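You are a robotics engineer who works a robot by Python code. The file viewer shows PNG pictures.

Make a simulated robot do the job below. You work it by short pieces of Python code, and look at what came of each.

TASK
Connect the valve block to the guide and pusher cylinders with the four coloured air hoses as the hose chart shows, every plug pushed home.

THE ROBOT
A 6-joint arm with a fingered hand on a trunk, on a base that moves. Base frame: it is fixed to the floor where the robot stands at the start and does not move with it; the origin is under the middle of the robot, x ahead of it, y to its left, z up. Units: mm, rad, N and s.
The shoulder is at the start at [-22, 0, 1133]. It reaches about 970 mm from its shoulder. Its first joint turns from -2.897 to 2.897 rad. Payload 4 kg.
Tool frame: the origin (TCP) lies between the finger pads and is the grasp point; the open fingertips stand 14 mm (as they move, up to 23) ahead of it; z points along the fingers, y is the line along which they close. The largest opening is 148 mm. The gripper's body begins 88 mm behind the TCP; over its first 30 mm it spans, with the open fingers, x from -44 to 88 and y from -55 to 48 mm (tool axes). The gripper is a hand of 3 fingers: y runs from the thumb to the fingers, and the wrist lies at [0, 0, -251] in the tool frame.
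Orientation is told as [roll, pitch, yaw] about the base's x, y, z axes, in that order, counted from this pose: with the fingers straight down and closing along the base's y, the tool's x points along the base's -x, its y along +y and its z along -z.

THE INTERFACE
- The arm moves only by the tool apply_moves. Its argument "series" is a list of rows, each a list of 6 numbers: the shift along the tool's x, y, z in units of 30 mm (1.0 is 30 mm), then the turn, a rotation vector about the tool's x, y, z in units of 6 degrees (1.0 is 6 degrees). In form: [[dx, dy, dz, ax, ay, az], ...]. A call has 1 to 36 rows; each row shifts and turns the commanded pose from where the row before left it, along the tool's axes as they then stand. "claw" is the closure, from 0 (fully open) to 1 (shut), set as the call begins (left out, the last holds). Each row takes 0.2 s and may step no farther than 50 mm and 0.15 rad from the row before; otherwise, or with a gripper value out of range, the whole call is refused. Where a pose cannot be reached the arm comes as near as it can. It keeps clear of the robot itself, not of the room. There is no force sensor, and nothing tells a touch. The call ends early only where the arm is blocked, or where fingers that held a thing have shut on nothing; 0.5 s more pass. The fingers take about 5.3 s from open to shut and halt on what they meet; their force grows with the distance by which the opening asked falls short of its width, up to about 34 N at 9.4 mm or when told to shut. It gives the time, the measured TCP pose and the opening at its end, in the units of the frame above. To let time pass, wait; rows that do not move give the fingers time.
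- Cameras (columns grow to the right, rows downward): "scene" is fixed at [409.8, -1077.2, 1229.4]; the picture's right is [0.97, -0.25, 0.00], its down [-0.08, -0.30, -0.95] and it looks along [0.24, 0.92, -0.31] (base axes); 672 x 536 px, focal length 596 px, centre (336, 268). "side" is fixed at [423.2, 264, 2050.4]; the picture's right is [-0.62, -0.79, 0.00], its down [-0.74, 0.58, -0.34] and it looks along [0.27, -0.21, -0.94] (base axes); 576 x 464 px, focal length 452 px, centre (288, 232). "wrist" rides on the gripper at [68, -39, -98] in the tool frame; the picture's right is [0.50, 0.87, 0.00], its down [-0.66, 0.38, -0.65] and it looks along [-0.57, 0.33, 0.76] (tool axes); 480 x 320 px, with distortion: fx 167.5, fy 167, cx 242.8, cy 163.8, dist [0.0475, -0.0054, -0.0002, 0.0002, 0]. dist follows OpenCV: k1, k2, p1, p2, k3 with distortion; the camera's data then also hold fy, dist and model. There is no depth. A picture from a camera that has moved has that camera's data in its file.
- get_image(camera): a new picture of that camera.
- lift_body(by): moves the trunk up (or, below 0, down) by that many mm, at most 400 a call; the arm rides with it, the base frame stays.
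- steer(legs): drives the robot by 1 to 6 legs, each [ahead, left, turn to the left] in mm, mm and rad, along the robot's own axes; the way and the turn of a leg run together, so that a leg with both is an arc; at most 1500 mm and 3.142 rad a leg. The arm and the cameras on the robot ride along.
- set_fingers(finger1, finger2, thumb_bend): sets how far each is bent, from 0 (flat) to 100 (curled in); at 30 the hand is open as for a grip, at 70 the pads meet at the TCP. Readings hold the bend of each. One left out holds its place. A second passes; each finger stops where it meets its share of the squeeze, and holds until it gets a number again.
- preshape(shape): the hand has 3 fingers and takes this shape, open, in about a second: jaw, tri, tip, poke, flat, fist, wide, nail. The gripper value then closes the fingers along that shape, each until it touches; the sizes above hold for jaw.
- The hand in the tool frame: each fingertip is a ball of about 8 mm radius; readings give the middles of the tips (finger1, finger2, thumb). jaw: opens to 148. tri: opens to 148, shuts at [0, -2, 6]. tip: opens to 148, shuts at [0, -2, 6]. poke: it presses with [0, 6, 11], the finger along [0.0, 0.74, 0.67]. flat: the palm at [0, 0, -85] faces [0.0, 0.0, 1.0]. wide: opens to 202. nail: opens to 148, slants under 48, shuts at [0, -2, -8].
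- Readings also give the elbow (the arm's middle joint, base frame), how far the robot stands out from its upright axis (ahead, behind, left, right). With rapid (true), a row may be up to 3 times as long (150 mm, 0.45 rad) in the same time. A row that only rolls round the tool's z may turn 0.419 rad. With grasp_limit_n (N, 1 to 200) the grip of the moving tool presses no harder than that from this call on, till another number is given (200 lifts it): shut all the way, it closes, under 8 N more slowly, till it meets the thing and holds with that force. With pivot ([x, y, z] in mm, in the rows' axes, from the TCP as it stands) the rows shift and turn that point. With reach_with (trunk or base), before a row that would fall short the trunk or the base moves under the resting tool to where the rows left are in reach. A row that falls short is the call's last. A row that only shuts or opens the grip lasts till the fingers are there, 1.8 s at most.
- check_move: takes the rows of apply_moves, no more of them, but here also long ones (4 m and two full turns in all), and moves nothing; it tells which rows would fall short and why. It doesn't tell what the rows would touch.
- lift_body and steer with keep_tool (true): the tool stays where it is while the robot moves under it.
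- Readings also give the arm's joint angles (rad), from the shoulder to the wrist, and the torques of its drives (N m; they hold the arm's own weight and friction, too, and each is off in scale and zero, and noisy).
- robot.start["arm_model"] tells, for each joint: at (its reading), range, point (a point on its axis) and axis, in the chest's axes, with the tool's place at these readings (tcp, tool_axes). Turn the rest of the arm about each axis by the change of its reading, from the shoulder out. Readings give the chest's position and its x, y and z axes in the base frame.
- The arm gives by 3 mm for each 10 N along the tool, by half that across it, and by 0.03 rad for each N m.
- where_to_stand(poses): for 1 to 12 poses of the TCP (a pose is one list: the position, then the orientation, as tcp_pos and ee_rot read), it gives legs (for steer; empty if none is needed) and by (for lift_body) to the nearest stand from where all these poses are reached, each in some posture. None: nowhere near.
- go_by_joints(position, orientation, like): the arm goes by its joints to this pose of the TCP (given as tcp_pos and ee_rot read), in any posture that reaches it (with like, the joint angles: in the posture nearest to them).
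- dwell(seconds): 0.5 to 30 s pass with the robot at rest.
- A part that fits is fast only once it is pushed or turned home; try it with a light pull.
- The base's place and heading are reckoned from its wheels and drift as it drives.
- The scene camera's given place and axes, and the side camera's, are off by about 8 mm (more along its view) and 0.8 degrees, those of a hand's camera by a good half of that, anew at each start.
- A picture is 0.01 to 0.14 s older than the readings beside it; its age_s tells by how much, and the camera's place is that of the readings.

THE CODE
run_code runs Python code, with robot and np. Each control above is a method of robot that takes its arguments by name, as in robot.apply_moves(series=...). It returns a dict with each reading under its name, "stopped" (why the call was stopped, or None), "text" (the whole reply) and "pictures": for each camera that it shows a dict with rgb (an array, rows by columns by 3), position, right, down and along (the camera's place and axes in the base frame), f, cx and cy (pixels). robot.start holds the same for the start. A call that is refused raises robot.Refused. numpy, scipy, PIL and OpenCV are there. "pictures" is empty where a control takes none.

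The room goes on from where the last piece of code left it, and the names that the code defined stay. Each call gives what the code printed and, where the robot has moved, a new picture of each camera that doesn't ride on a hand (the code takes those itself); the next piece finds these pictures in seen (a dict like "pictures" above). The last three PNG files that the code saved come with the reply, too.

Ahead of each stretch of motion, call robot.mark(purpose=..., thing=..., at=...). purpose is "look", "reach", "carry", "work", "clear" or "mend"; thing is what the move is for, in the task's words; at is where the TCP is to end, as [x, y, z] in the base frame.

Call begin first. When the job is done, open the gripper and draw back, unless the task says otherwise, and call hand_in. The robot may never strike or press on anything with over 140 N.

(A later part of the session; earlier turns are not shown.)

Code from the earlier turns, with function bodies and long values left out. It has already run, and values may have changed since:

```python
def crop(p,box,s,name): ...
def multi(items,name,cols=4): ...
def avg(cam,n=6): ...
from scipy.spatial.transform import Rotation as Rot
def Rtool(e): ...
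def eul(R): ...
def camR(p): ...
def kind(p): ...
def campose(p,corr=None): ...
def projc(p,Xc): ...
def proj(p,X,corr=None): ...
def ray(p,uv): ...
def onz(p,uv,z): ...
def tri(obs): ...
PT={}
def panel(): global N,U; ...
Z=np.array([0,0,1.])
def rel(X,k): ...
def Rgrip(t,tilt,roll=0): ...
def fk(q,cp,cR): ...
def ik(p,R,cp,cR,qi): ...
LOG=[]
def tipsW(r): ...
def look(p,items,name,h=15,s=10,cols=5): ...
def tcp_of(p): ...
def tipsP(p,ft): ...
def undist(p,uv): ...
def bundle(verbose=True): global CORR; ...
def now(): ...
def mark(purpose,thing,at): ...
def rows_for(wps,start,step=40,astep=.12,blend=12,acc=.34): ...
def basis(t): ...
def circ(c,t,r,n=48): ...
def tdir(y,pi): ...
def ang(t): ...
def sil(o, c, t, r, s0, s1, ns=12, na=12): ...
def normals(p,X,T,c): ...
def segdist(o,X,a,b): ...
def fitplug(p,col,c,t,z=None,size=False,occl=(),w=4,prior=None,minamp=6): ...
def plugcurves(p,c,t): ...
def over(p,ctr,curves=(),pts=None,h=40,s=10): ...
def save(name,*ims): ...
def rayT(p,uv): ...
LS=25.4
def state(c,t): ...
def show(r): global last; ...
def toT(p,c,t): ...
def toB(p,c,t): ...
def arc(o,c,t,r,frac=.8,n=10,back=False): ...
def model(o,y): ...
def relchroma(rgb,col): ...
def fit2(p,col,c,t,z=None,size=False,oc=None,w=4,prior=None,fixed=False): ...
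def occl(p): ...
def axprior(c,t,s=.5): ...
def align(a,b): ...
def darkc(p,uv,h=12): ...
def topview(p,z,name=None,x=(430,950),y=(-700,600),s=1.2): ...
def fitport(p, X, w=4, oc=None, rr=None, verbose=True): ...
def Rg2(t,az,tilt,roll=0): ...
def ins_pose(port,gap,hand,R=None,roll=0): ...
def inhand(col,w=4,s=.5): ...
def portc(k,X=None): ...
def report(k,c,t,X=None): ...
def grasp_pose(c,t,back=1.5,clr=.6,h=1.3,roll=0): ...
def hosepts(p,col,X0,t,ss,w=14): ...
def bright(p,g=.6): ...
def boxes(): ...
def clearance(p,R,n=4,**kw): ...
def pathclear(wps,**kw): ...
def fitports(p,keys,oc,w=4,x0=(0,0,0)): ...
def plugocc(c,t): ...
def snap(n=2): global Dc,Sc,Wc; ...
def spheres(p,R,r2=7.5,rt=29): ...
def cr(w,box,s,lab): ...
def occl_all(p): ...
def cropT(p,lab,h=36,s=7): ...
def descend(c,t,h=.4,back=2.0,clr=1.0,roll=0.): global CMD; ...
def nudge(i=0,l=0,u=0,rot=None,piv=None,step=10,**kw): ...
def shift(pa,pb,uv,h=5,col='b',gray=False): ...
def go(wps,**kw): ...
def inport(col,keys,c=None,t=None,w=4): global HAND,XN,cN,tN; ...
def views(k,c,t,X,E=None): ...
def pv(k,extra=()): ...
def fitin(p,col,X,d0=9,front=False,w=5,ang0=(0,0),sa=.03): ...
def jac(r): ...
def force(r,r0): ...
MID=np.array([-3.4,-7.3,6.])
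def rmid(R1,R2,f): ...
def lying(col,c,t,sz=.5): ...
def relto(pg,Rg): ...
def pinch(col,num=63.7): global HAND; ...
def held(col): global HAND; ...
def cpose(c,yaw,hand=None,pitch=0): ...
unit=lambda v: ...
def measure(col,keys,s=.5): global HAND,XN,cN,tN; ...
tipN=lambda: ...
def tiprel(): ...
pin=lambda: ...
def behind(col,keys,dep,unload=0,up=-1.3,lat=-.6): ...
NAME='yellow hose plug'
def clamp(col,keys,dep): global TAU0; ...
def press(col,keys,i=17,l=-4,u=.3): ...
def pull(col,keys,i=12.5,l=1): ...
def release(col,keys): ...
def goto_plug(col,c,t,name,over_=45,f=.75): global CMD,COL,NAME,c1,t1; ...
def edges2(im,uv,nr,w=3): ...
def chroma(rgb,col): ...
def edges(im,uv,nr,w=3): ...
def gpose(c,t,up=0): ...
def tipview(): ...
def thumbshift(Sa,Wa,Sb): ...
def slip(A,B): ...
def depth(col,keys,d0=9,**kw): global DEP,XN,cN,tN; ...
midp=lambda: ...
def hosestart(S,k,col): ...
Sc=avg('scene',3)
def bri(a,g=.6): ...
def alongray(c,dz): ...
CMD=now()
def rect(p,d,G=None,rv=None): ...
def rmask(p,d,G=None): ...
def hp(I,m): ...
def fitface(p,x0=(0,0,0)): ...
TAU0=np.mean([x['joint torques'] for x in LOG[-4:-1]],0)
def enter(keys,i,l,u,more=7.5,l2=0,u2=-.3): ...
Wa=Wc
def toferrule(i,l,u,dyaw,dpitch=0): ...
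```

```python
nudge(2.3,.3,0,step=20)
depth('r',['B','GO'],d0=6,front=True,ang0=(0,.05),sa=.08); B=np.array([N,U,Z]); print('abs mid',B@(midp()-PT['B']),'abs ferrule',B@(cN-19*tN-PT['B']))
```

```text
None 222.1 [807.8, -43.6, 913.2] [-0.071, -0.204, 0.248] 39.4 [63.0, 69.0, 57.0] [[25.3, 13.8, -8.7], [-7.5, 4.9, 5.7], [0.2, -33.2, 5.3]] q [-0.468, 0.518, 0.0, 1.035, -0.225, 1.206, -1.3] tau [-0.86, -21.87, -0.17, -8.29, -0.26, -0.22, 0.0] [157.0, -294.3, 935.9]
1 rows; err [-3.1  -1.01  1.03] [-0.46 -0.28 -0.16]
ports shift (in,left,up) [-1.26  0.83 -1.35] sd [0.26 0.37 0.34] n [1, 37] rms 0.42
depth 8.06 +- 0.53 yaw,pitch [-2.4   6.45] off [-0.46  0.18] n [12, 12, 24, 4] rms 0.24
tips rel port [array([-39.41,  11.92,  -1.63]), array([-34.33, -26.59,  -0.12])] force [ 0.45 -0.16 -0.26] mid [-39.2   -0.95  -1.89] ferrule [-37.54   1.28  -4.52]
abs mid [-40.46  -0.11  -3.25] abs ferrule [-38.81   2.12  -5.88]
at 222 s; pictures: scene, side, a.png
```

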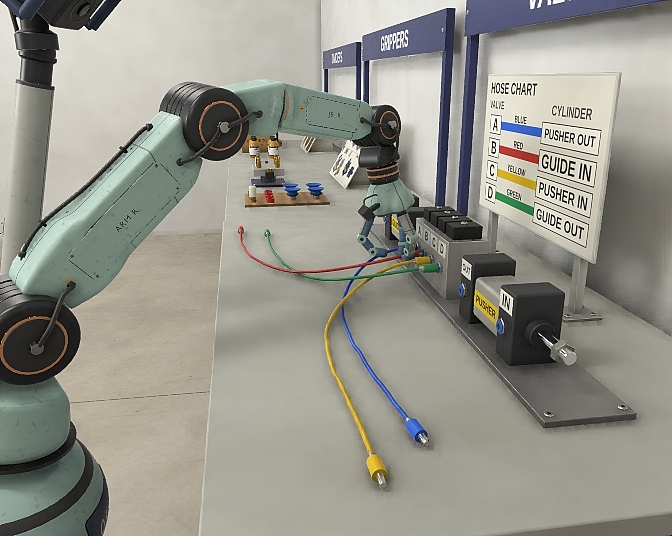

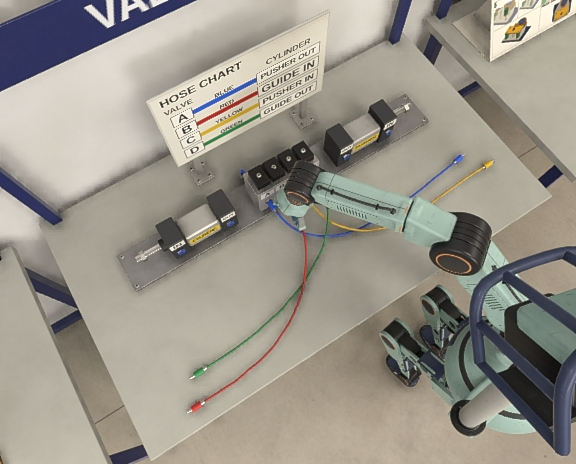

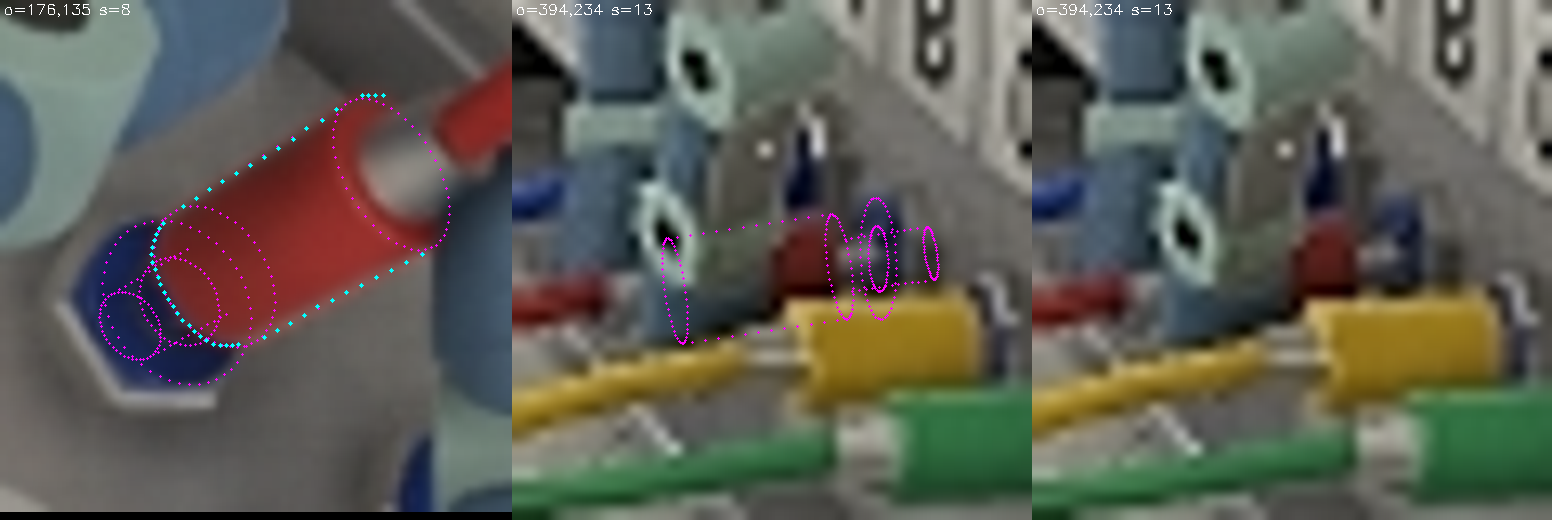

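```python
ok=clamp('r',['B','GO'],6.5); print(ok)
```

```text
None 223.4 [807.0, -43.9, 911.4] [-0.071, -0.204, 0.246] 25.2 [63.0, 71.0, 67.0] [[25.3, 13.8, -8.7], [-4.3, 7.0, 4.3], [0.6, -13.1, 5.8]] q [-0.469, 0.517, 0.0, 1.037, -0.225, 1.206, -1.299] tau [-0.92, -22.58, -0.24, -8.89, -0.35, -0.97, -0.05] [156.6, -294.4, 935.9]
force [ 3.    1.17 -0.06] d 20.742950609785485
ports shift (in,left,up) [-0.64  0.4  -0.58] sd [0.28 0.37 0.34] n [1, 35] rms 0.43
depth 6.22 +- 1.15 yaw,pitch [-2.2  -1.96] off [0.33 0.23] n [0, 12, 6, 0] rms 0.14
tips rel port [array([-43.09,  11.66,  -1.16]), array([-40.85,  -8.94,  -2.18])] force [ 3.    1.17 -0.06] mid [-38.98  -2.14  -1.98] ferrule [-39.62   1.97   1.7 ]
True
at 224 s; pictures: scene, side, a.png
```

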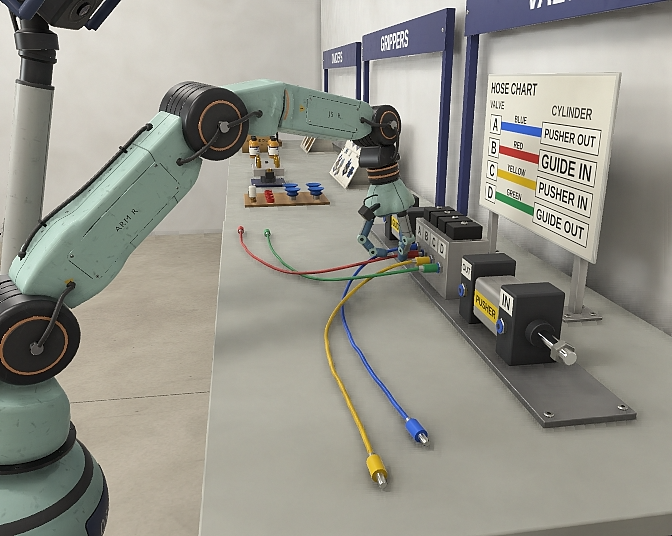

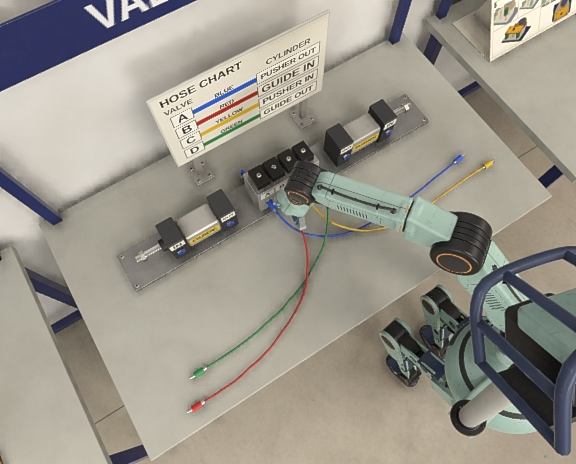

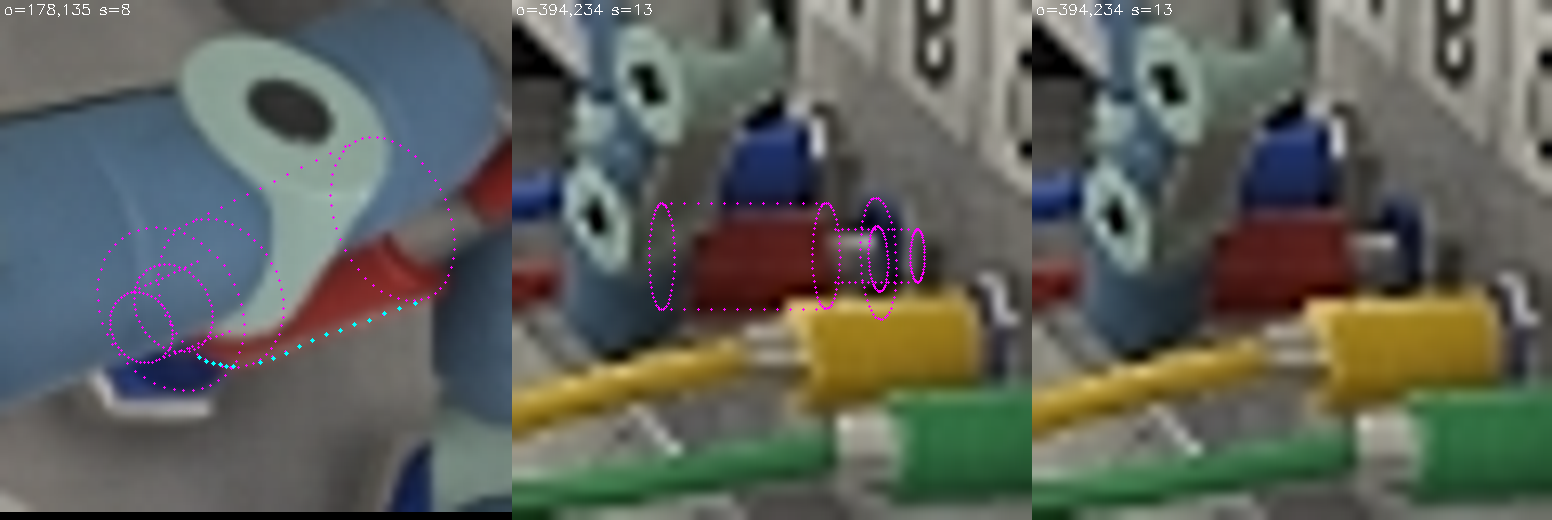

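```python
press('r',['B','GO'],i=18,l=-3.2,u=1.2)
```

```text
None 225.4 [825.2, -50.0, 913.1] [-0.071, -0.2, 0.243] 26.4 [63.0, 68.0, 67.0] [[25.9, 15.9, -9.3], [-7.5, 8.6, 6.3], [0.5, -14.0, 5.2]] q [-0.447, 0.574, 0.0, 0.934, -0.211, 1.251, -1.332] tau [-1.83, -24.94, -0.2, -11.06, -0.17, -1.68, -0.13] [156.7, -294.6, 935.8]
6 rows; err [-2.6  -2.86 -0.18] [-0.47  0.02 -0.34]
ports shift (in,left,up) [-1.07 -0.45 -0.18] sd [0.26 0.43 0.38] n [1, 34] rms 0.4
depth 8.74 +- 0.52 yaw,pitch [-1.39 -1.8 ] off [-0.19  0.92] n [2, 12, 8, 8] rms 0.19
tips rel port [array([-21.98,  11.67,  -3.7 ]), array([-22.39, -12.3 ,  -2.63])] force [4.34 3.22 3.95] mid [-20.76  -4.69  -3.11] ferrule [-37.13   0.82   2.22]
at 226 s; pictures: scene, side, a.png
```

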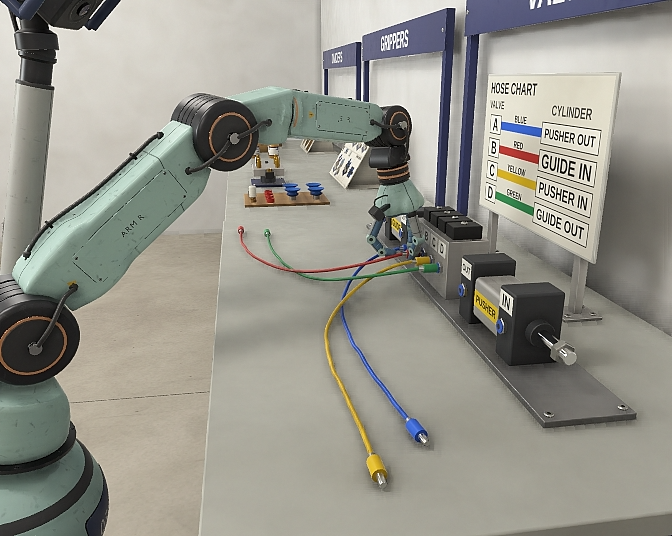

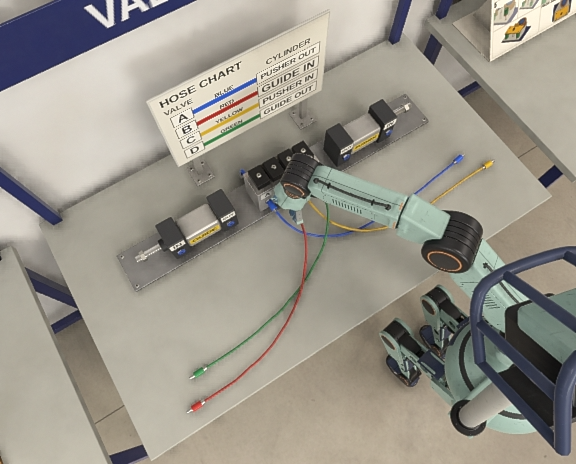

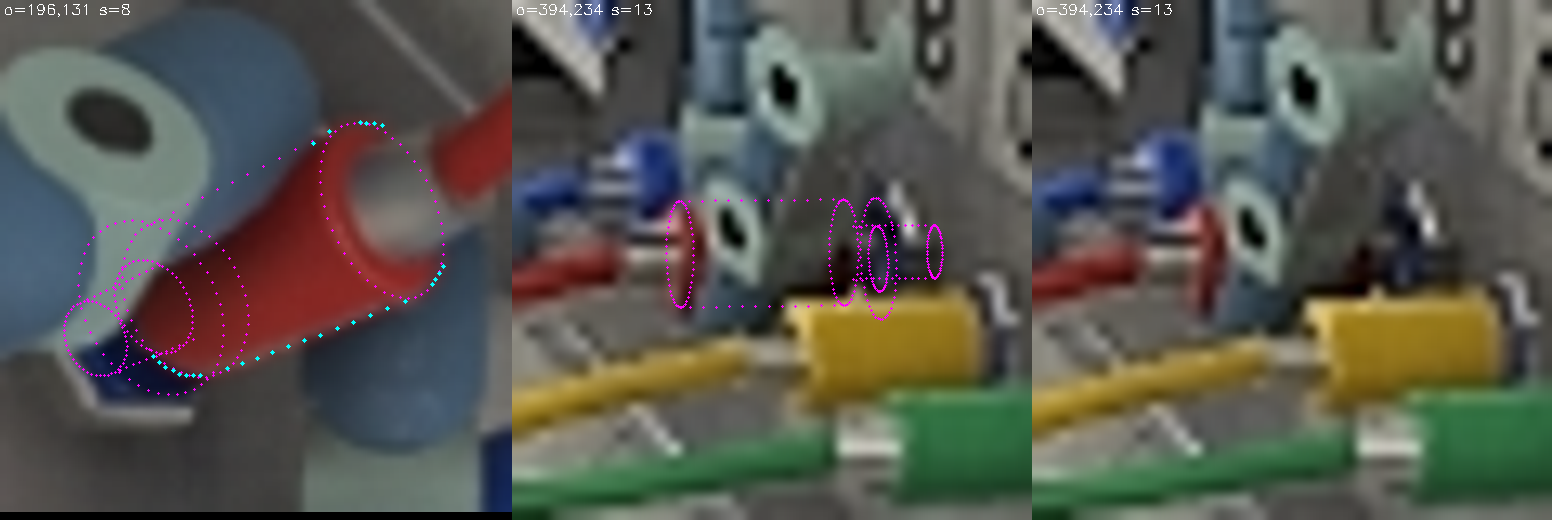

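```python
B=np.array([N,U,Z])
def Rof(e): 
    return Rot.from_euler('xyz',e).as_matrix()@np.diag([-1,1,-1.])
print(np.abs(Rof(last['ee_rot'])-now()[1]).max())
for j,l in enumerate(LOG):
    if l['bend'][2]>=64 and l['tcp_pos'][0]>780:
        p=np.array(l['tcp_pos']); R=Rof(l['ee_rot']); k=min('ABCD',key=lambda k:np.linalg.norm(PT[k]-p))
        print(j,l['time_s'],k,'mid',(B@(p+R@MID-PT[k])).round(1),l['ee_rot'],l['bend'],l['fingertips'][1:],'f',force(l,TAU0).round(1))
```

```text
0.00247818159499244
8 19.8 A mid [-53.6   2.3   8.2] [0.002, -0.414, -0.161] [70.0, 70.0, 66.0] [[-7.4, 5.3, 5.6], [-0.1, -18.8, 8.4]] f [ 1.3  0.2 -1.6]
20 38.8 A mid [-66.7  27.5  -9. ] [-0.076, -0.2, 0.962] [63.0, 67.0, 64.0] [[-11.2, 5.9, 5.3], [-0.5, -18.1, 4.7]] f [-0.2  0.5  0.6]
22 42.9 A mid [-50.2  -0.1   1.9] [-0.084, -0.203, 0.295] [63.0, 69.0, 65.0] [[-7.8, 5.1, 6.2], [0.8, -17.3, 5.9]] f [0.1 0.2 0.2]
34 64.1 A mid [-55.   51.1 -49.3] [-0.065, -0.294, 1.176] [63.0, 70.0, 64.0] [[-6.1, 4.1, 6.6], [0.3, -23.4, 7.7]] f [-1.3  2.  -5.1]
35 65.6 A mid [-53.9  53.2 -42.6] [-0.057, -0.297, 1.174] [63.0, 70.0, 64.0] [[-6.1, 4.1, 6.6], [-0.3, -23.2, 8.2]] f [-0.6  0.7  0.8]
36 66.5 A mid [-53.9  53.2 -42.7] [-0.057, -0.295, 1.176] [63.0, 67.0, 64.0] [[-9.7, 7.5, 7.9], [0.3, -17.4, 4.1]] f [-0.4  1.2  0.6]
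37 68.7 A mid [-56.1  53.  -48.5] [0.005, -0.331, 1.157] [63.0, 71.0, 64.0] [[-5.3, 5.2, 3.9], [0.0, -21.6, 6.7]] f [ 2.1  0.7 -9.3]
53 101.1 A mid [-67.4  42.5 -51.3] [-0.077, -0.273, 1.05] [63.0, 67.0, 64.0] [[-9.6, 8.5, 7.5], [0.3, -19.3, 6.0]] f [ 0.6  0.8 -4.2]
55 105.3 A mid [-66.1  42.1 -50.4] [-0.076, -0.274, 1.049] [63.0, 67.0, 64.0] [[-8.9, 12.0, 7.3], [1.0, -13.8, 2.2]] f [ 0.6  1.2 -3.3]
63 115.4 A mid [-67.5  42.3 -49.5] [-0.075, -0.273, 1.074] [63.0, 69.0, 64.0] [[-8.0, 6.9, 5.3], [0.3, -19.1, 5.5]] f [ 0.   1.5 -0.9]
73 130.8 A mid [-40.1  -3.9  -4.2] [-0.072, -0.198, 0.24] [63.0, 69.0, 65.0] [[-7.6, 5.7, 6.0], [-0.2, -17.6, 6.1]] f [-0.2 -0.1  0.7]
74 132.1 A mid [-36.5  -1.1   2.2] [-0.069, -0.195, 0.237] [63.0, 68.0, 66.0] [[-10.0, 7.5, 5.5], [-0.3, -15.4, 5.4]] f [6.6 0.9 1.9]
75 133.2 A mid [-29.4  -6.4   3.5] [-0.07, -0.199, 0.241] [63.0, 66.0, 67.0] [[-12.1, 8.1, 6.8], [0.1, -17.4, 8.5]] f [ 2.5 -0.9  0.2]
77 134.9 A mid [-28.2  -9.1   5.5] [-0.072, -0.204, 0.239] [63.0, 67.0, 70.0] [[-6.7, 13.8, 4.9], [-0.3, -9.0, 9.4]] f [-2.2  8.6 -7. ]
80 138.6 A mid [-36.8  -1.6  -0.6] [-0.07, -0.199, 0.238] [63.0, 70.0, 67.0] [[-6.1, 6.1, 5.4], [0.5, -14.1, 5.8]] f [-0.9  3.   0.5]
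81 139.1 A mid [-38.   -0.8  -1.3] [-0.07, -0.199, 0.238] [63.0, 71.0, 66.0] [[-5.5, 4.9, 3.9], [-0.3, -15.3, 6.0]] f [-1.   2.   1.2]
82 140.1 A mid [-33.6  -4.5  -1.7] [-0.068, -0.192, 0.238] [63.0, 71.0, 66.0] [[-3.6, 5.9, 5.0], [0.3, -13.9, 4.5]] f [10.1  2.2  2.5]
83 141.0 A mid [-28.1  -4.2  -0.3] [-0.068, -0.192, 0.238] [63.0, 71.0, 66.0] [[-3.8, 7.2, 5.0], [-0.4, -12.8, 3.7]] f [14.2  2.3  3. ]
84 141.7 A mid [-27.9  -5.1  -0.2] [-0.066, -0.19, 0.238] [63.0, 71.0, 67.0] [[-4.1, 7.3, 5.5], [-0.3, -11.8, 5.1]] f [20.3  1.7  3.6]
85 142.8 A mid [-31.5  -4.3  -1.4] [-0.07, -0.203, 0.241] [63.0, 70.0, 66.0] [[-6.4, 6.3, 5.1], [-0.5, -12.4, 6.2]] f [-3.  -0.2 -0.3]
93 155.8 C mid [-36.   -2.3   3.9] [-0.065, -0.18, 0.241] [63.0, 69.0, 64.0] [[-8.1, 5.3, 7.8], [-0.3, -21.4, 6.3]] f [ 0.2 -0.1 -0.6]
94 156.8 C mid [-30.6   0.1   6.3] [-0.067, -0.184, 0.256] [63.0, 69.0, 64.0] [[-8.1, 5.3, 7.8], [-0.3, -21.4, 6.3]] f [ 0.1  0.2 -0.9]
95 157.5 C mid [-27.2   1.1   4.2] [-0.067, -0.184, 0.256] [63.0, 69.0, 64.0] [[-8.1, 5.3, 7.8], [-0.3, -21.4, 6.3]] f [ 0.4  0.6 -0.3]
96 158.3 C mid [-24.9   0.7   4.5] [-0.064, -0.177, 0.26] [63.0, 69.0, 64.0] [[-8.1, 5.3, 7.8], [-0.3, -21.4, 6.3]] f [3.3 1.5 0. ]
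97 158.7 C mid [-21.9   0.3   4.4] [-0.063, -0.178, 0.26] [63.0, 69.0, 64.0] [[-7.1, 5.0, 6.9], [-0.1, -20.3, 6.1]] f [ 4.5  0.8 -0.1]
98 159.4 C mid [-16.9  -0.3   4.1] [-0.085, -0.243, 0.262] [63.0, 70.0, 64.0] [[-4.9, 5.5, 6.6], [-0.1, -20.3, 6.1]] f [ 6.2  0.1 -1.7]
99 159.8 C mid [-17.3  -0.    4.6] [-0.086, -0.246, 0.262] [63.0, 70.0, 64.0] [[-6.5, 5.0, 7.2], [-0.1, -20.4, 6.1]] f [ 2.5  1.2 -1.6]
102 162.8 C mid [-37.2   0.3  -1.8] [-0.085, -0.247, 0.258] [63.0, 71.0, 68.0] [[-5.5, 5.6, 4.2], [0.5, -15.0, 6.4]] f [ 1.6  3.6 -1.4]
103 164.3 C mid [-27.8  -6.   -1.5] [-0.084, -0.234, 0.253] [63.0, 71.0, 67.0] [[-3.6, 7.9, 5.4], [-0.2, -12.2, 4.4]] f [22.9  3.8  3.7]
104 165.6 C mid [-31.4  -3.3  -1.4] [-0.09, -0.246, 0.264] [63.0, 70.0, 67.0] [[-6.4, 5.9, 6.4], [-0.3, -14.6, 6.3]] f [-1.  -0.2 -1.6]
105 166.1 C mid [-31.9  -2.3  -2.1] [-0.09, -0.246, 0.266] [63.0, 70.0, 67.0] [[-6.7, 4.7, 5.5], [-0.3, -14.6, 6.3]] f [-2.4 -0.4 -1.1]
121 192.3 D mid [-38.3  -1.5  -1.5] [-0.06, -0.188, 0.199] [63.0, 70.0, 68.0] [[-4.9, 7.0, 4.8], [-0.3, -12.3, 7.1]] f [ 2.   1.5 -2. ]
122 194.1 D mid [-21.7  -0.9  -0.3] [-0.059, -0.186, 0.199] [63.0, 74.0, 66.0] [[4.1, 7.3, 0.0], [0.6, -19.1, 8.4]] f [ 7.4 -0.7 -0.4]
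123 195.2 D mid [-22.3  -1.1  -1.6] [-0.061, -0.191, 0.201] [63.0, 67.0, 67.0] [[-9.8, 8.7, 6.9], [-0.6, -15.4, 7.4]] f [-1.3  3.  -1.7]
126 198.6 D mid [-32.4  -0.2   0.3] [-0.067, -0.212, 0.254] [63.0, 70.0, 67.0] [[-5.9, 4.3, 5.2], [0.5, -13.7, 6.9]] f [ 0.6  3.9 -1.7]
127 199.9 D mid [-28.1  -4.7   0.2] [-0.063, -0.201, 0.248] [62.0, 70.0, 67.0] [[-5.0, 7.9, 5.5], [-0.2, -10.4, 4.2]] f [21.4  5.7  2.4]
128 201.0 D mid [-30.7  -2.8   0.3] [-0.066, -0.212, 0.256] [63.0, 69.0, 66.0] [[-7.1, 6.0, 6.2], [0.4, -13.5, 5.0]] f [-2.8  2.1 -2. ]
148 223.4 B mid [-40.2  -0.2  -4.1] [-0.071, -0.204, 0.246] [63.0, 71.0, 67.0] [[-4.3, 7.0, 4.3], [0.6, -13.1, 5.8]] f [ 3.   1.2 -0.1]
149 225.4 B mid [-21.6  -4.5  -2.4] [-0.071, -0.2, 0.243] [63.0, 68.0, 67.0] [[-7.5, 8.6, 6.3], [0.5, -14.0, 5.2]] f [4.3 3.2 4. ]
at 226 s; pictures: none, as the robot has not moved
```

```python
for j in(78,79,100,101,124,125):
    l=LOG[j]; p=np.array(l['tcp_pos']); R=Rof(l['ee_rot']); k=min('ABCD',key=lambda k:np.linalg.norm(PT[k]-p))
    print(j,l['time_s'],k,'mid',(B@(p+R@MID-PT[k])).round(1),l['ee_rot'],l['bend'],l['fingertips'][1:])
mark('mend',NAME+', grip anew on the ferrule',now()[0]-N*15+U*4.5+Z*1.5)
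show(robot.set_fingers(finger2=65.8,thumb_bend=61))
depth('r',['B','GO'],d0=8,front=True,ang0=(0,.03),sa=.08); print(hosestart(Sc,'B','r')); print('abs mid',B@(midp()-PT['B']),'abs ferrule',B@(cN-19*tN-PT['B']),'cmd mid',B@(CMD[0]+CMD[1]@MID-PT['B']))
```

```text
78 136.2 A mid [-28.3  -3.9   1.7] [-0.07, -0.199, 0.24] [63.0, 66.0, 59.0] [[-13.6, 8.7, 6.4], [-0.3, -28.9, 6.4]]
79 137.3 A mid [-37.7   1.1  -2. ] [-0.07, -0.199, 0.24] [63.0, 66.0, 59.0] [[-12.1, 9.4, 5.8], [-0.3, -28.9, 6.4]]
100 160.7 C mid [-16.9   0.4   4.3] [-0.086, -0.246, 0.262] [63.0, 67.0, 59.0] [[-11.2, 6.6, 6.6], [-0.1, -26.5, 5.1]]
101 161.6 C mid [-36.    1.4  -2.3] [-0.086, -0.248, 0.262] [63.0, 67.0, 60.0] [[-11.2, 6.6, 6.6], [-0.1, -26.5, 5.1]]
124 196.6 D mid [-24.8   1.1  -1.5] [-0.059, -0.19, 0.201] [63.0, 67.0, 61.0] [[-12.2, 6.5, 6.1], [0.0, -25.8, 6.0]]
125 197.4 D mid [-33.    1.2   0.8] [-0.067, -0.214, 0.254] [63.0, 67.0, 61.0] [[-12.2, 6.5, 6.1], [0.3, -25.0, 5.9]]
None 226.8 [827.3, -48.4, 914.1] [-0.07, -0.205, 0.249] 34.6 [62.0, 65.0, 61.0] [[25.1, 14.5, -7.8], [-14.3, 8.5, 5.8], [-0.2, -25.2, 5.5]] q [-0.449, 0.574, 0.0, 0.929, -0.213, 1.251, -1.333] tau [-1.19, -23.09, -0.07, -7.73, -0.19, -0.17, -0.02] [157.0, -294.3, 935.9]
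ports shift (in,left,up) [-0.29  1.13 -1.17] sd [0.3  0.61 0.38] n [2, 34] rms 0.41
depth 8.99 +- 0.44 yaw,pitch [ 0.08 -0.57] off [-0.54  0.91] n [12, 12, 24, 8] rms 0.26
tips rel port [array([-15.11,  15.03,   0.3 ]), array([-17.33, -21.44,   0.15])] force [-0.26 -0.15 -0.05] mid [-20.03  -3.48  -0.96] ferrule [-36.9   -0.6    1.33]
(np.float64(-40.0), np.float64(-39.0))
abs mid [-20.32  -2.35  -2.13] abs ferrule [-37.19   0.53   0.16] cmd mid [-19.48  -1.96  -3.16]
at 227 s; pictures: scene, side, a.png
```

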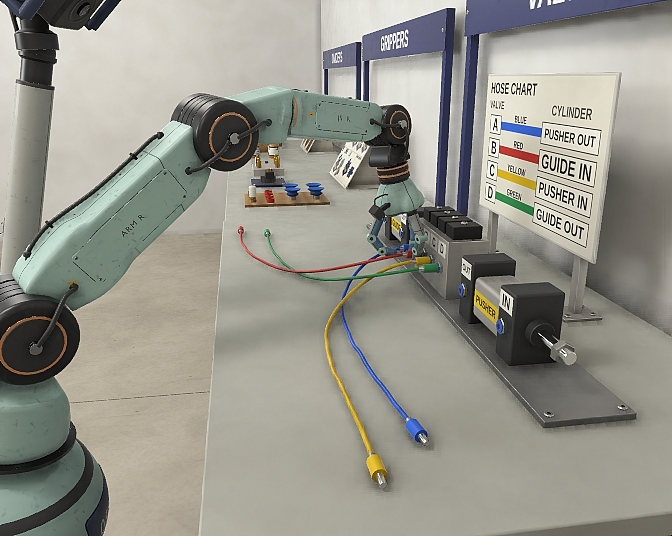

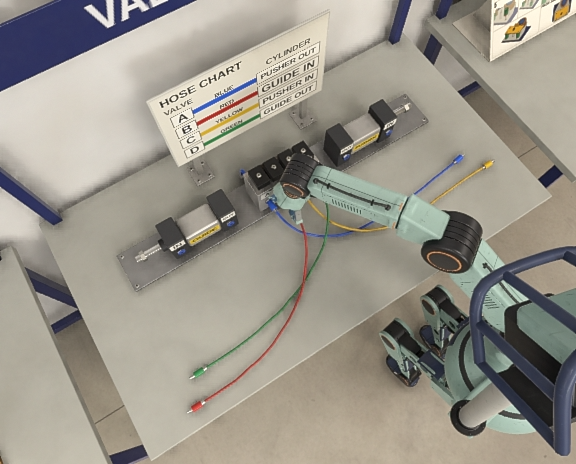

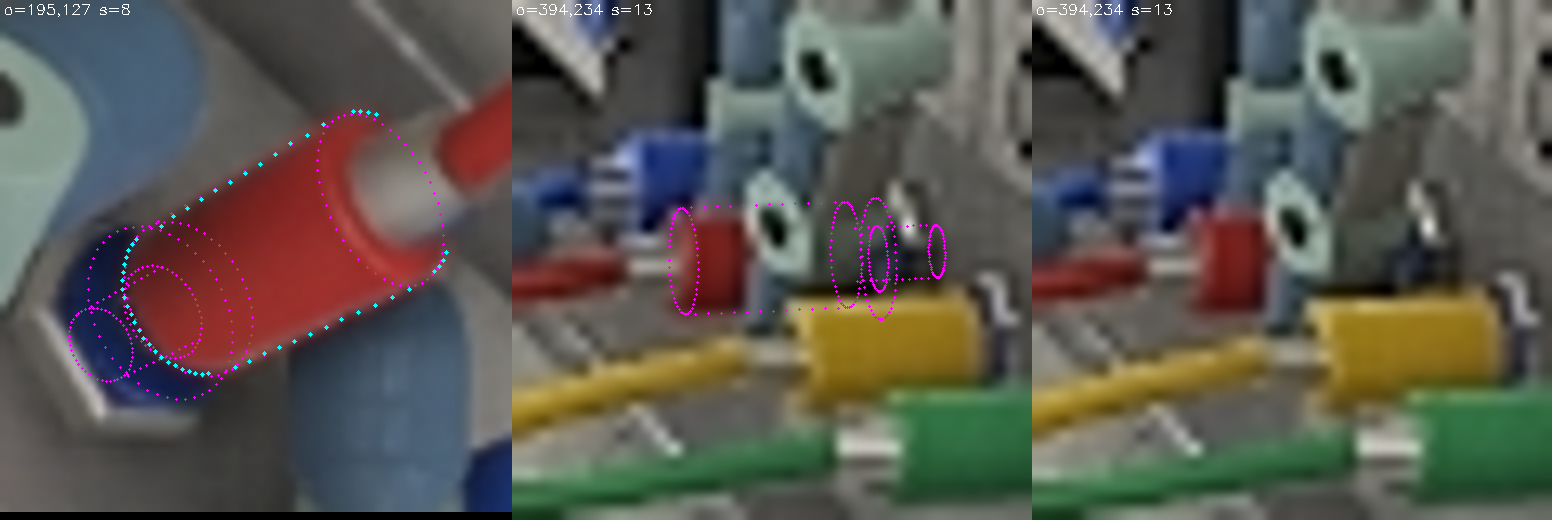

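```python
def absrep(k): print('abs mid',B@(midp()-PT[k]),'abs ferrule',B@(cN-19*tN-PT[k]),'cmd mid',B@(CMD[0]+CMD[1]@MID-PT[k]))
nudge(-15.4,3.2,3.3,rot=(0,-.6,.4),piv=midp(),step=20)
depth('r',['B','GO'],d0=8,front=True,ang0=(0,0),sa=.03); absrep('B')
```

```text
None 227.9 [811.2, -44.2, 917.6] [-0.069, -0.213, 0.254] 33.8 [63.0, 65.0, 61.0] [[25.1, 14.5, -7.8], [-14.3, 8.5, 5.8], [-0.2, -25.2, 5.5]] q [-0.468, 0.517, 0.0, 1.025, -0.223, 1.206, -1.311] tau [-1.34, -21.65, -0.27, -8.11, -0.13, -0.16, -0.06] [157.0, -294.4, 935.9]
3 rows; err [-1.43 -1.49  0.78] [-0.18 -0.27 -0.26]
ports shift (in,left,up) [ 0.58  1.1  -1.84] sd [0.93 1.87 0.74] n [0, 35] rms 0.44
depth 8.62 +- 0.85 yaw,pitch [-0.67  1.08] off [-1.49  0.95] n [1, 12, 11, 8] rms 0.23
tips rel port [array([-31.93,  17.  ,   4.22]), array([-33.95, -19.48,   3.85])] force [-0.03  0.23 -0.41] mid [-36.74  -1.53   2.81] ferrule [-37.27  -1.     0.17]
abs mid [-36.16  -0.43   0.97] abs ferrule [-36.69   0.1   -1.68] cmd mid [-34.88   1.24   0.14]
at 228 s; pictures: scene, side, a.png
```

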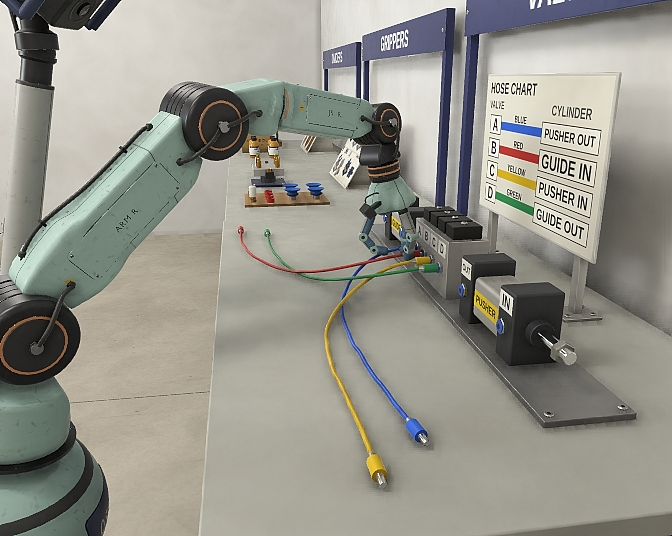

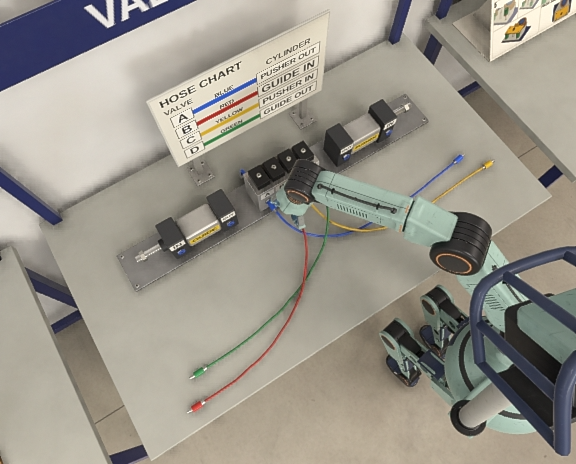

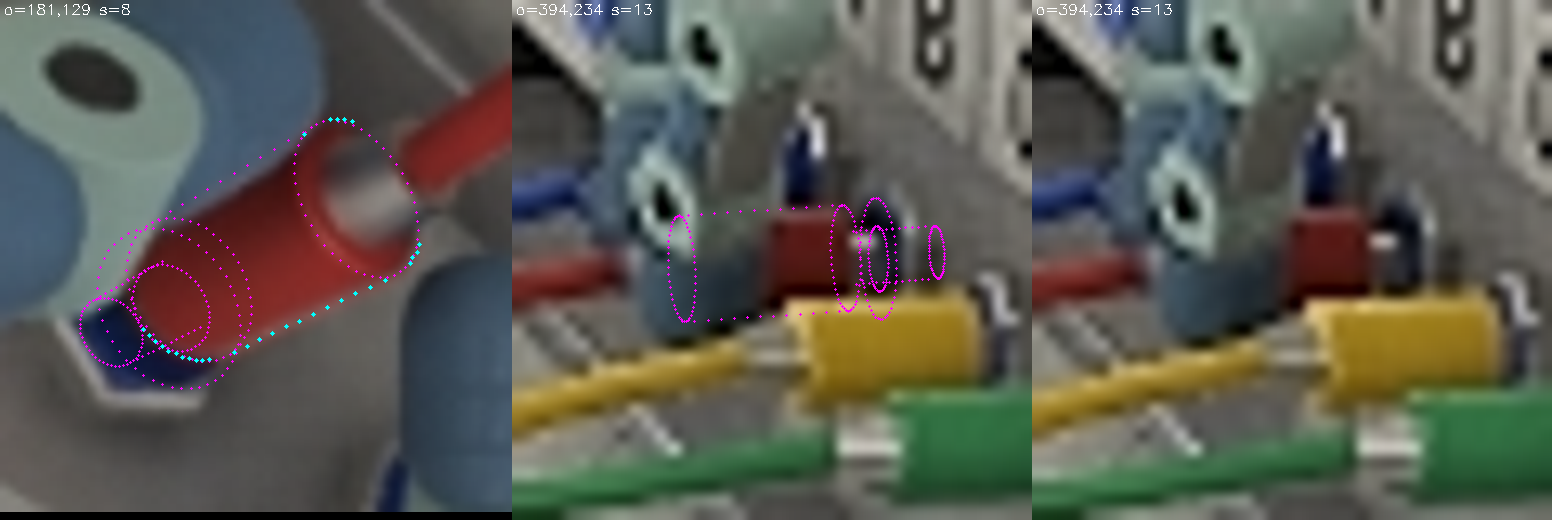

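```python
ok=clamp('r',['B','GO'],8.5); print(ok); absrep('B')
```

```text
None 229.0 [812.2, -46.6, 917.9] [-0.07, -0.212, 0.252] 24.7 [63.0, 69.0, 68.0] [[25.1, 14.5, -7.8], [-7.4, 6.5, 6.2], [0.0, -12.4, 5.6]] q [-0.466, 0.518, 0.0, 1.025, -0.225, 1.21, -1.309] tau [-3.61, -21.39, -0.19, -8.78, 0.88, -1.18, -0.09] [156.8, -294.9, 935.9]
force [ 1.27  5.76 -0.61] d 20.305910469614506
ports shift (in,left,up) [ 0.41  2.79 -0.79] sd [0.94 1.93 0.76] n [0, 36] rms 0.41
depth 8.82 +- 9.91 yaw,pitch [-0.76 -0.57] off [0.02 0.02] n [0, 6, 0, 0] rms 0.04
tips rel port [array([-36.42,  11.02,   2.43]), array([-37.15,  -9.27,   2.82])] force [ 1.27  5.76 -0.61] mid [-35.61  -3.32   2.78] ferrule [-37.08   0.57   0.43]
False
abs mid [-35.21  -0.53   1.98] abs ferrule [-36.67   3.36  -0.37] cmd mid [-34.88   1.24   0.14]
at 229 s; pictures: scene, side, a.png
```

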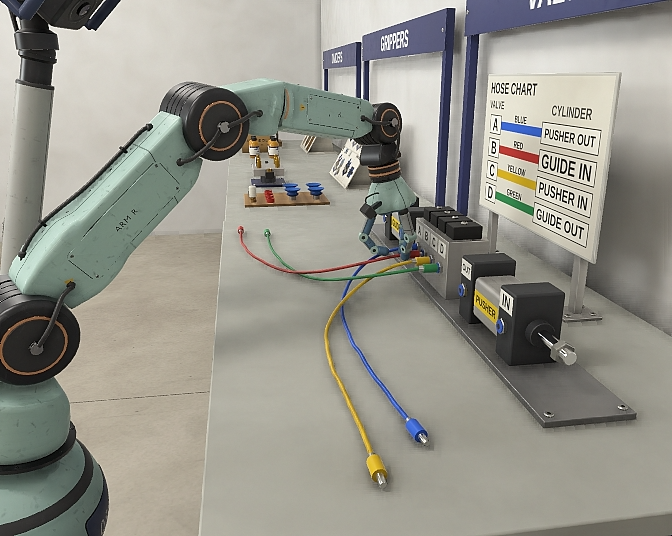

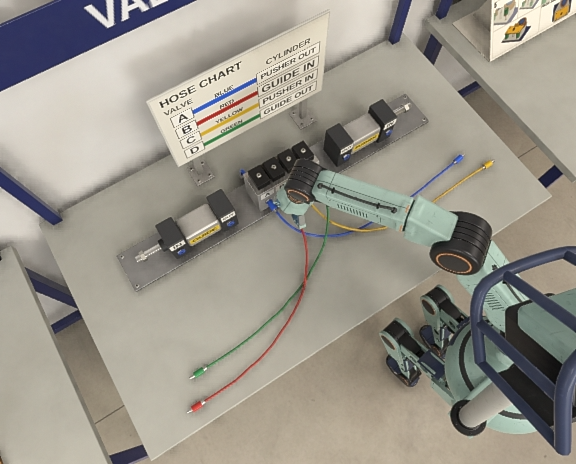

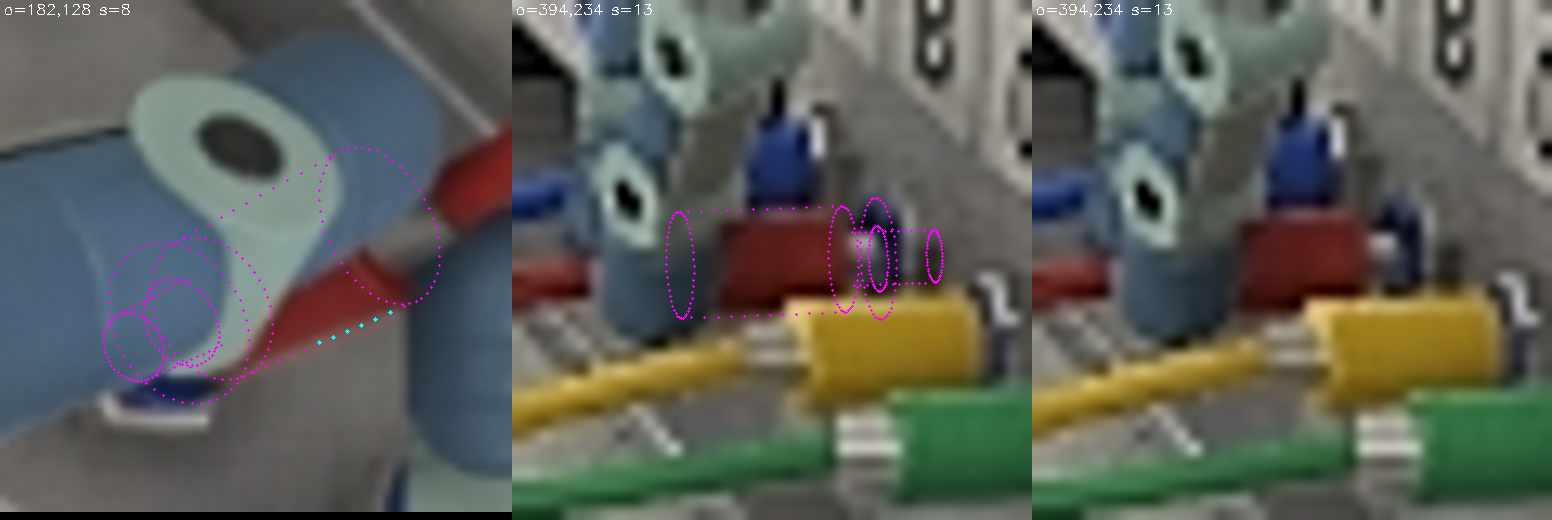

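```python
mark('work','push the '+NAME+' home',now()[0]+N*7)
p,R=CMD; go([(p+N*4+U*-3.2,R),(p+N*16+U*-5-Z*.3,R)],step=6,blend=2)
depth('r',['B','GO'],d0=14,front=True,w=3); absrep('B')
```

```text
None 230.5 [824.7, -46.9, 917.2] [-0.066, -0.211, 0.255] 31.9 [63.0, 73.0, 65.0] [[25.1, 14.5, -7.8], [-0.2, 6.8, 2.9], [0.0, -21.0, 8.5]] q [-0.449, 0.559, 0.0, 0.944, -0.209, 1.243, -1.34] tau [2.24, -22.74, -0.2, -8.43, -1.39, -0.58, -0.03] [156.9, -293.9, 935.8]
5 rows; err [-3.35  2.22  2.32] [-0.1  -0.02 -0.03]
ports shift (in,left,up) [ 0.31  3.12 -1.63] sd [0.91 2.13 0.83] n [0, 33] rms 0.44
depth 15.35 +- 0.62 yaw,pitch [0.59 1.7 ] off [-2.02  0.24] n [2, 10, 9, 4] rms 0.28
tips rel port [array([-31.02,   7.17,   5.23]), array([-20.8 , -19.03,   1.57])] force [ 4.34 -3.51 -0.28] mid [-22.75  -5.01   3.8 ] ferrule [-30.53  -2.41  -0.9 ]
abs mid [-22.43  -1.88   2.17] abs ferrule [-30.21   0.72  -2.53] cmd mid [-18.88  -3.76  -0.16]
at 230 s; pictures: scene, side, a.png
```

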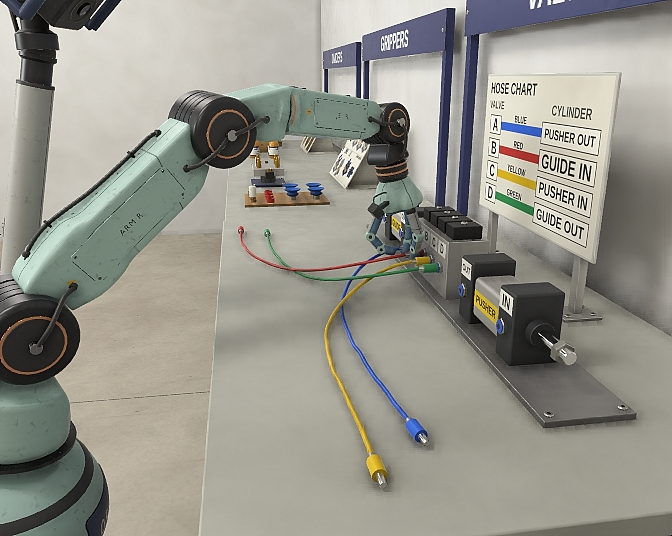

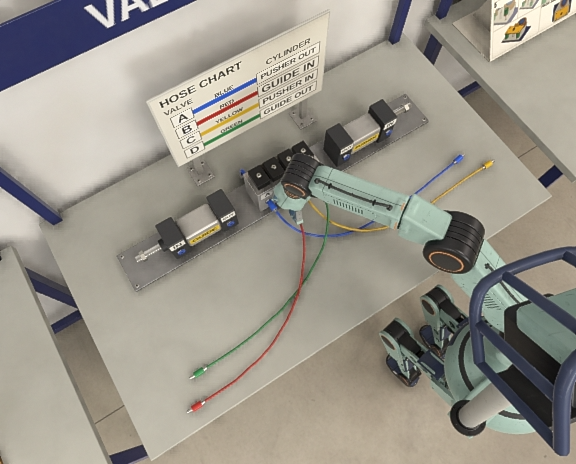

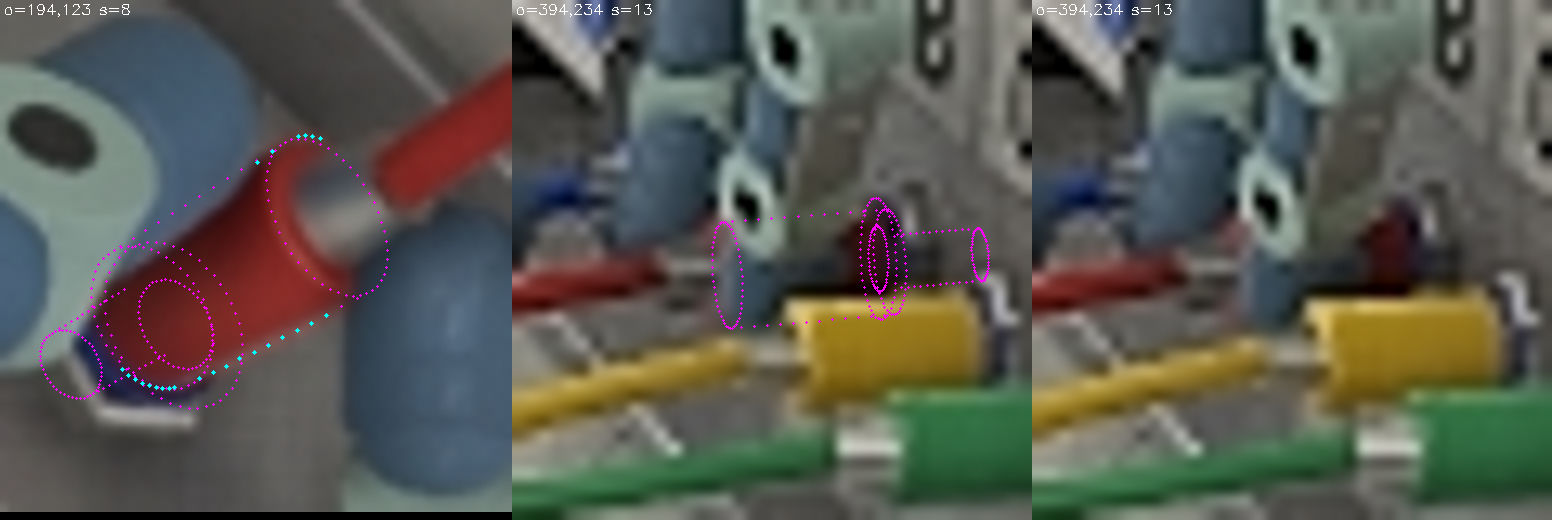

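```python
S_=avg('scene',6)
print([ (k,hosestart(S_,k,c)) for k,c in zip('ABCD','bryg')])
ims=[]
for k in 'BCD':
    c=PT[k]-N*LS/2; ims.append(over(S_,c,plugcurves(S_,c,N)+portc(k,PT[k]),h=18,s=14))
save('a.png',*ims); save('b.png',*[over(S_,PT[k]-N*LS/2,h=18,s=14) for k in 'BCD'])
```

```text
[('A', (np.float64(-33.0), np.float64(-33.6))), ('B', (np.float64(-33.6), np.float64(-33.0))), ('C', (np.float64(-34.2), np.float64(-33.6))), ('D', (np.float64(-34.2), np.float64(-34.0)))]
at 230 s; pictures: a.png, b.png
```

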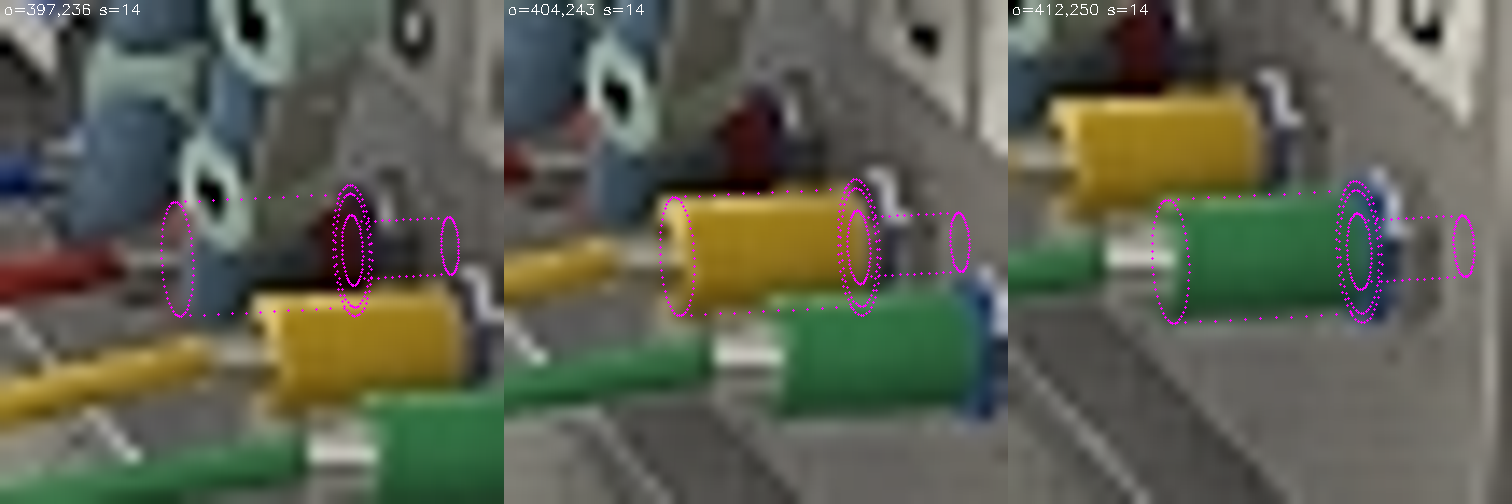

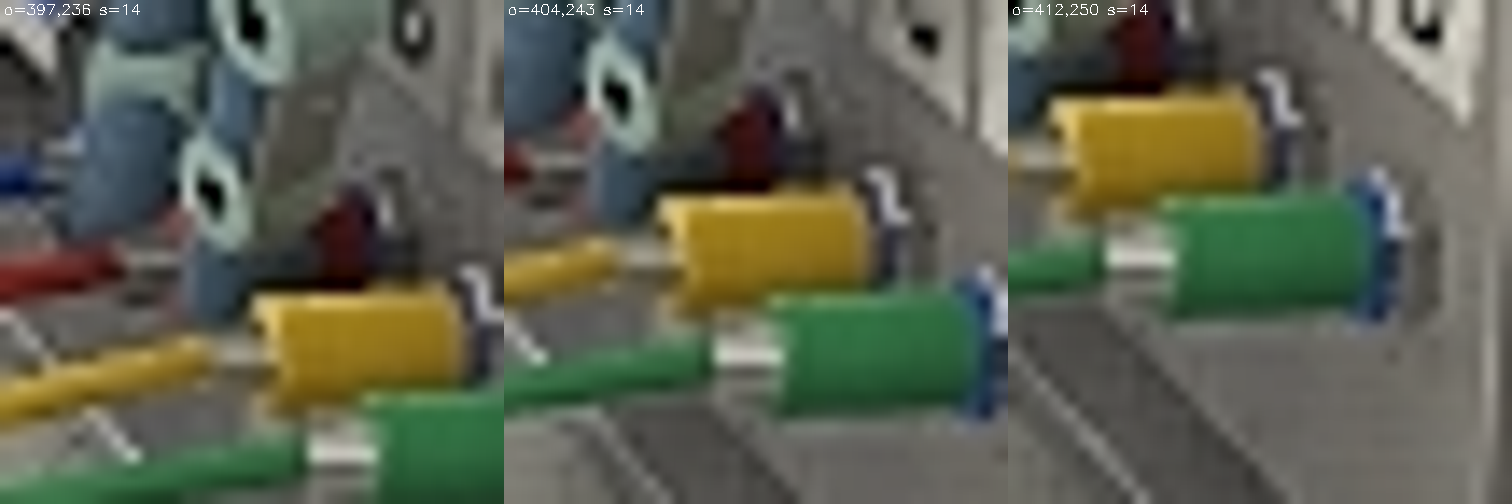

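```python
mark('work','light pull on the '+NAME,now()[0]-N*9)
nudge(-13.5,1,-.8,step=14); depth('r',['B','GO'],d0=14,front=True,w=3); absrep('B'); print(hosestart(Sc,'B','r'))
```

```text
None 231.5 [815.1, -50.1, 917.5] [-0.068, -0.215, 0.256] 20.7 [63.0, 68.0, 68.0] [[25.1, 14.5, -7.8], [-8.9, 8.7, 7.1], [-0.7, -8.2, 3.0]] q [-0.457, 0.517, 0.0, 1.025, -0.222, 1.203, -1.319] tau [-3.3, -19.37, -0.11, -5.58, 0.95, 0.47, 0.04] [157.1, -294.7, 935.9]
3 rows; err [ 0.28 -2.99  3.53] [-0.24 -0.49 -0.13]
ports shift (in,left,up) [ 0.64  1.47 -0.59] sd [0.95 2.02 0.78] n [0, 35] rms 0.46
depth 15.22 +- 10.05 yaw,pitch [1.09 0.76] off [-0.08 -0.06] n [0, 3, 0, 0] rms 0.13
tips rel port [array([-32.39,   9.71,   2.21]), array([-35.3 ,  -8.98,   5.64])] force [-3.84  2.42 -4.19] mid [-32.44  -7.21   3.23] ferrule [-30.66  -0.81  -0.56]
abs mid [-31.79  -5.74   2.65] abs ferrule [-30.02   0.66  -1.15] cmd mid [-32.38  -2.76  -0.96]
(np.float64(-42.0), np.float64(-42.0))
at 232 s; pictures: scene, side, a.png
```

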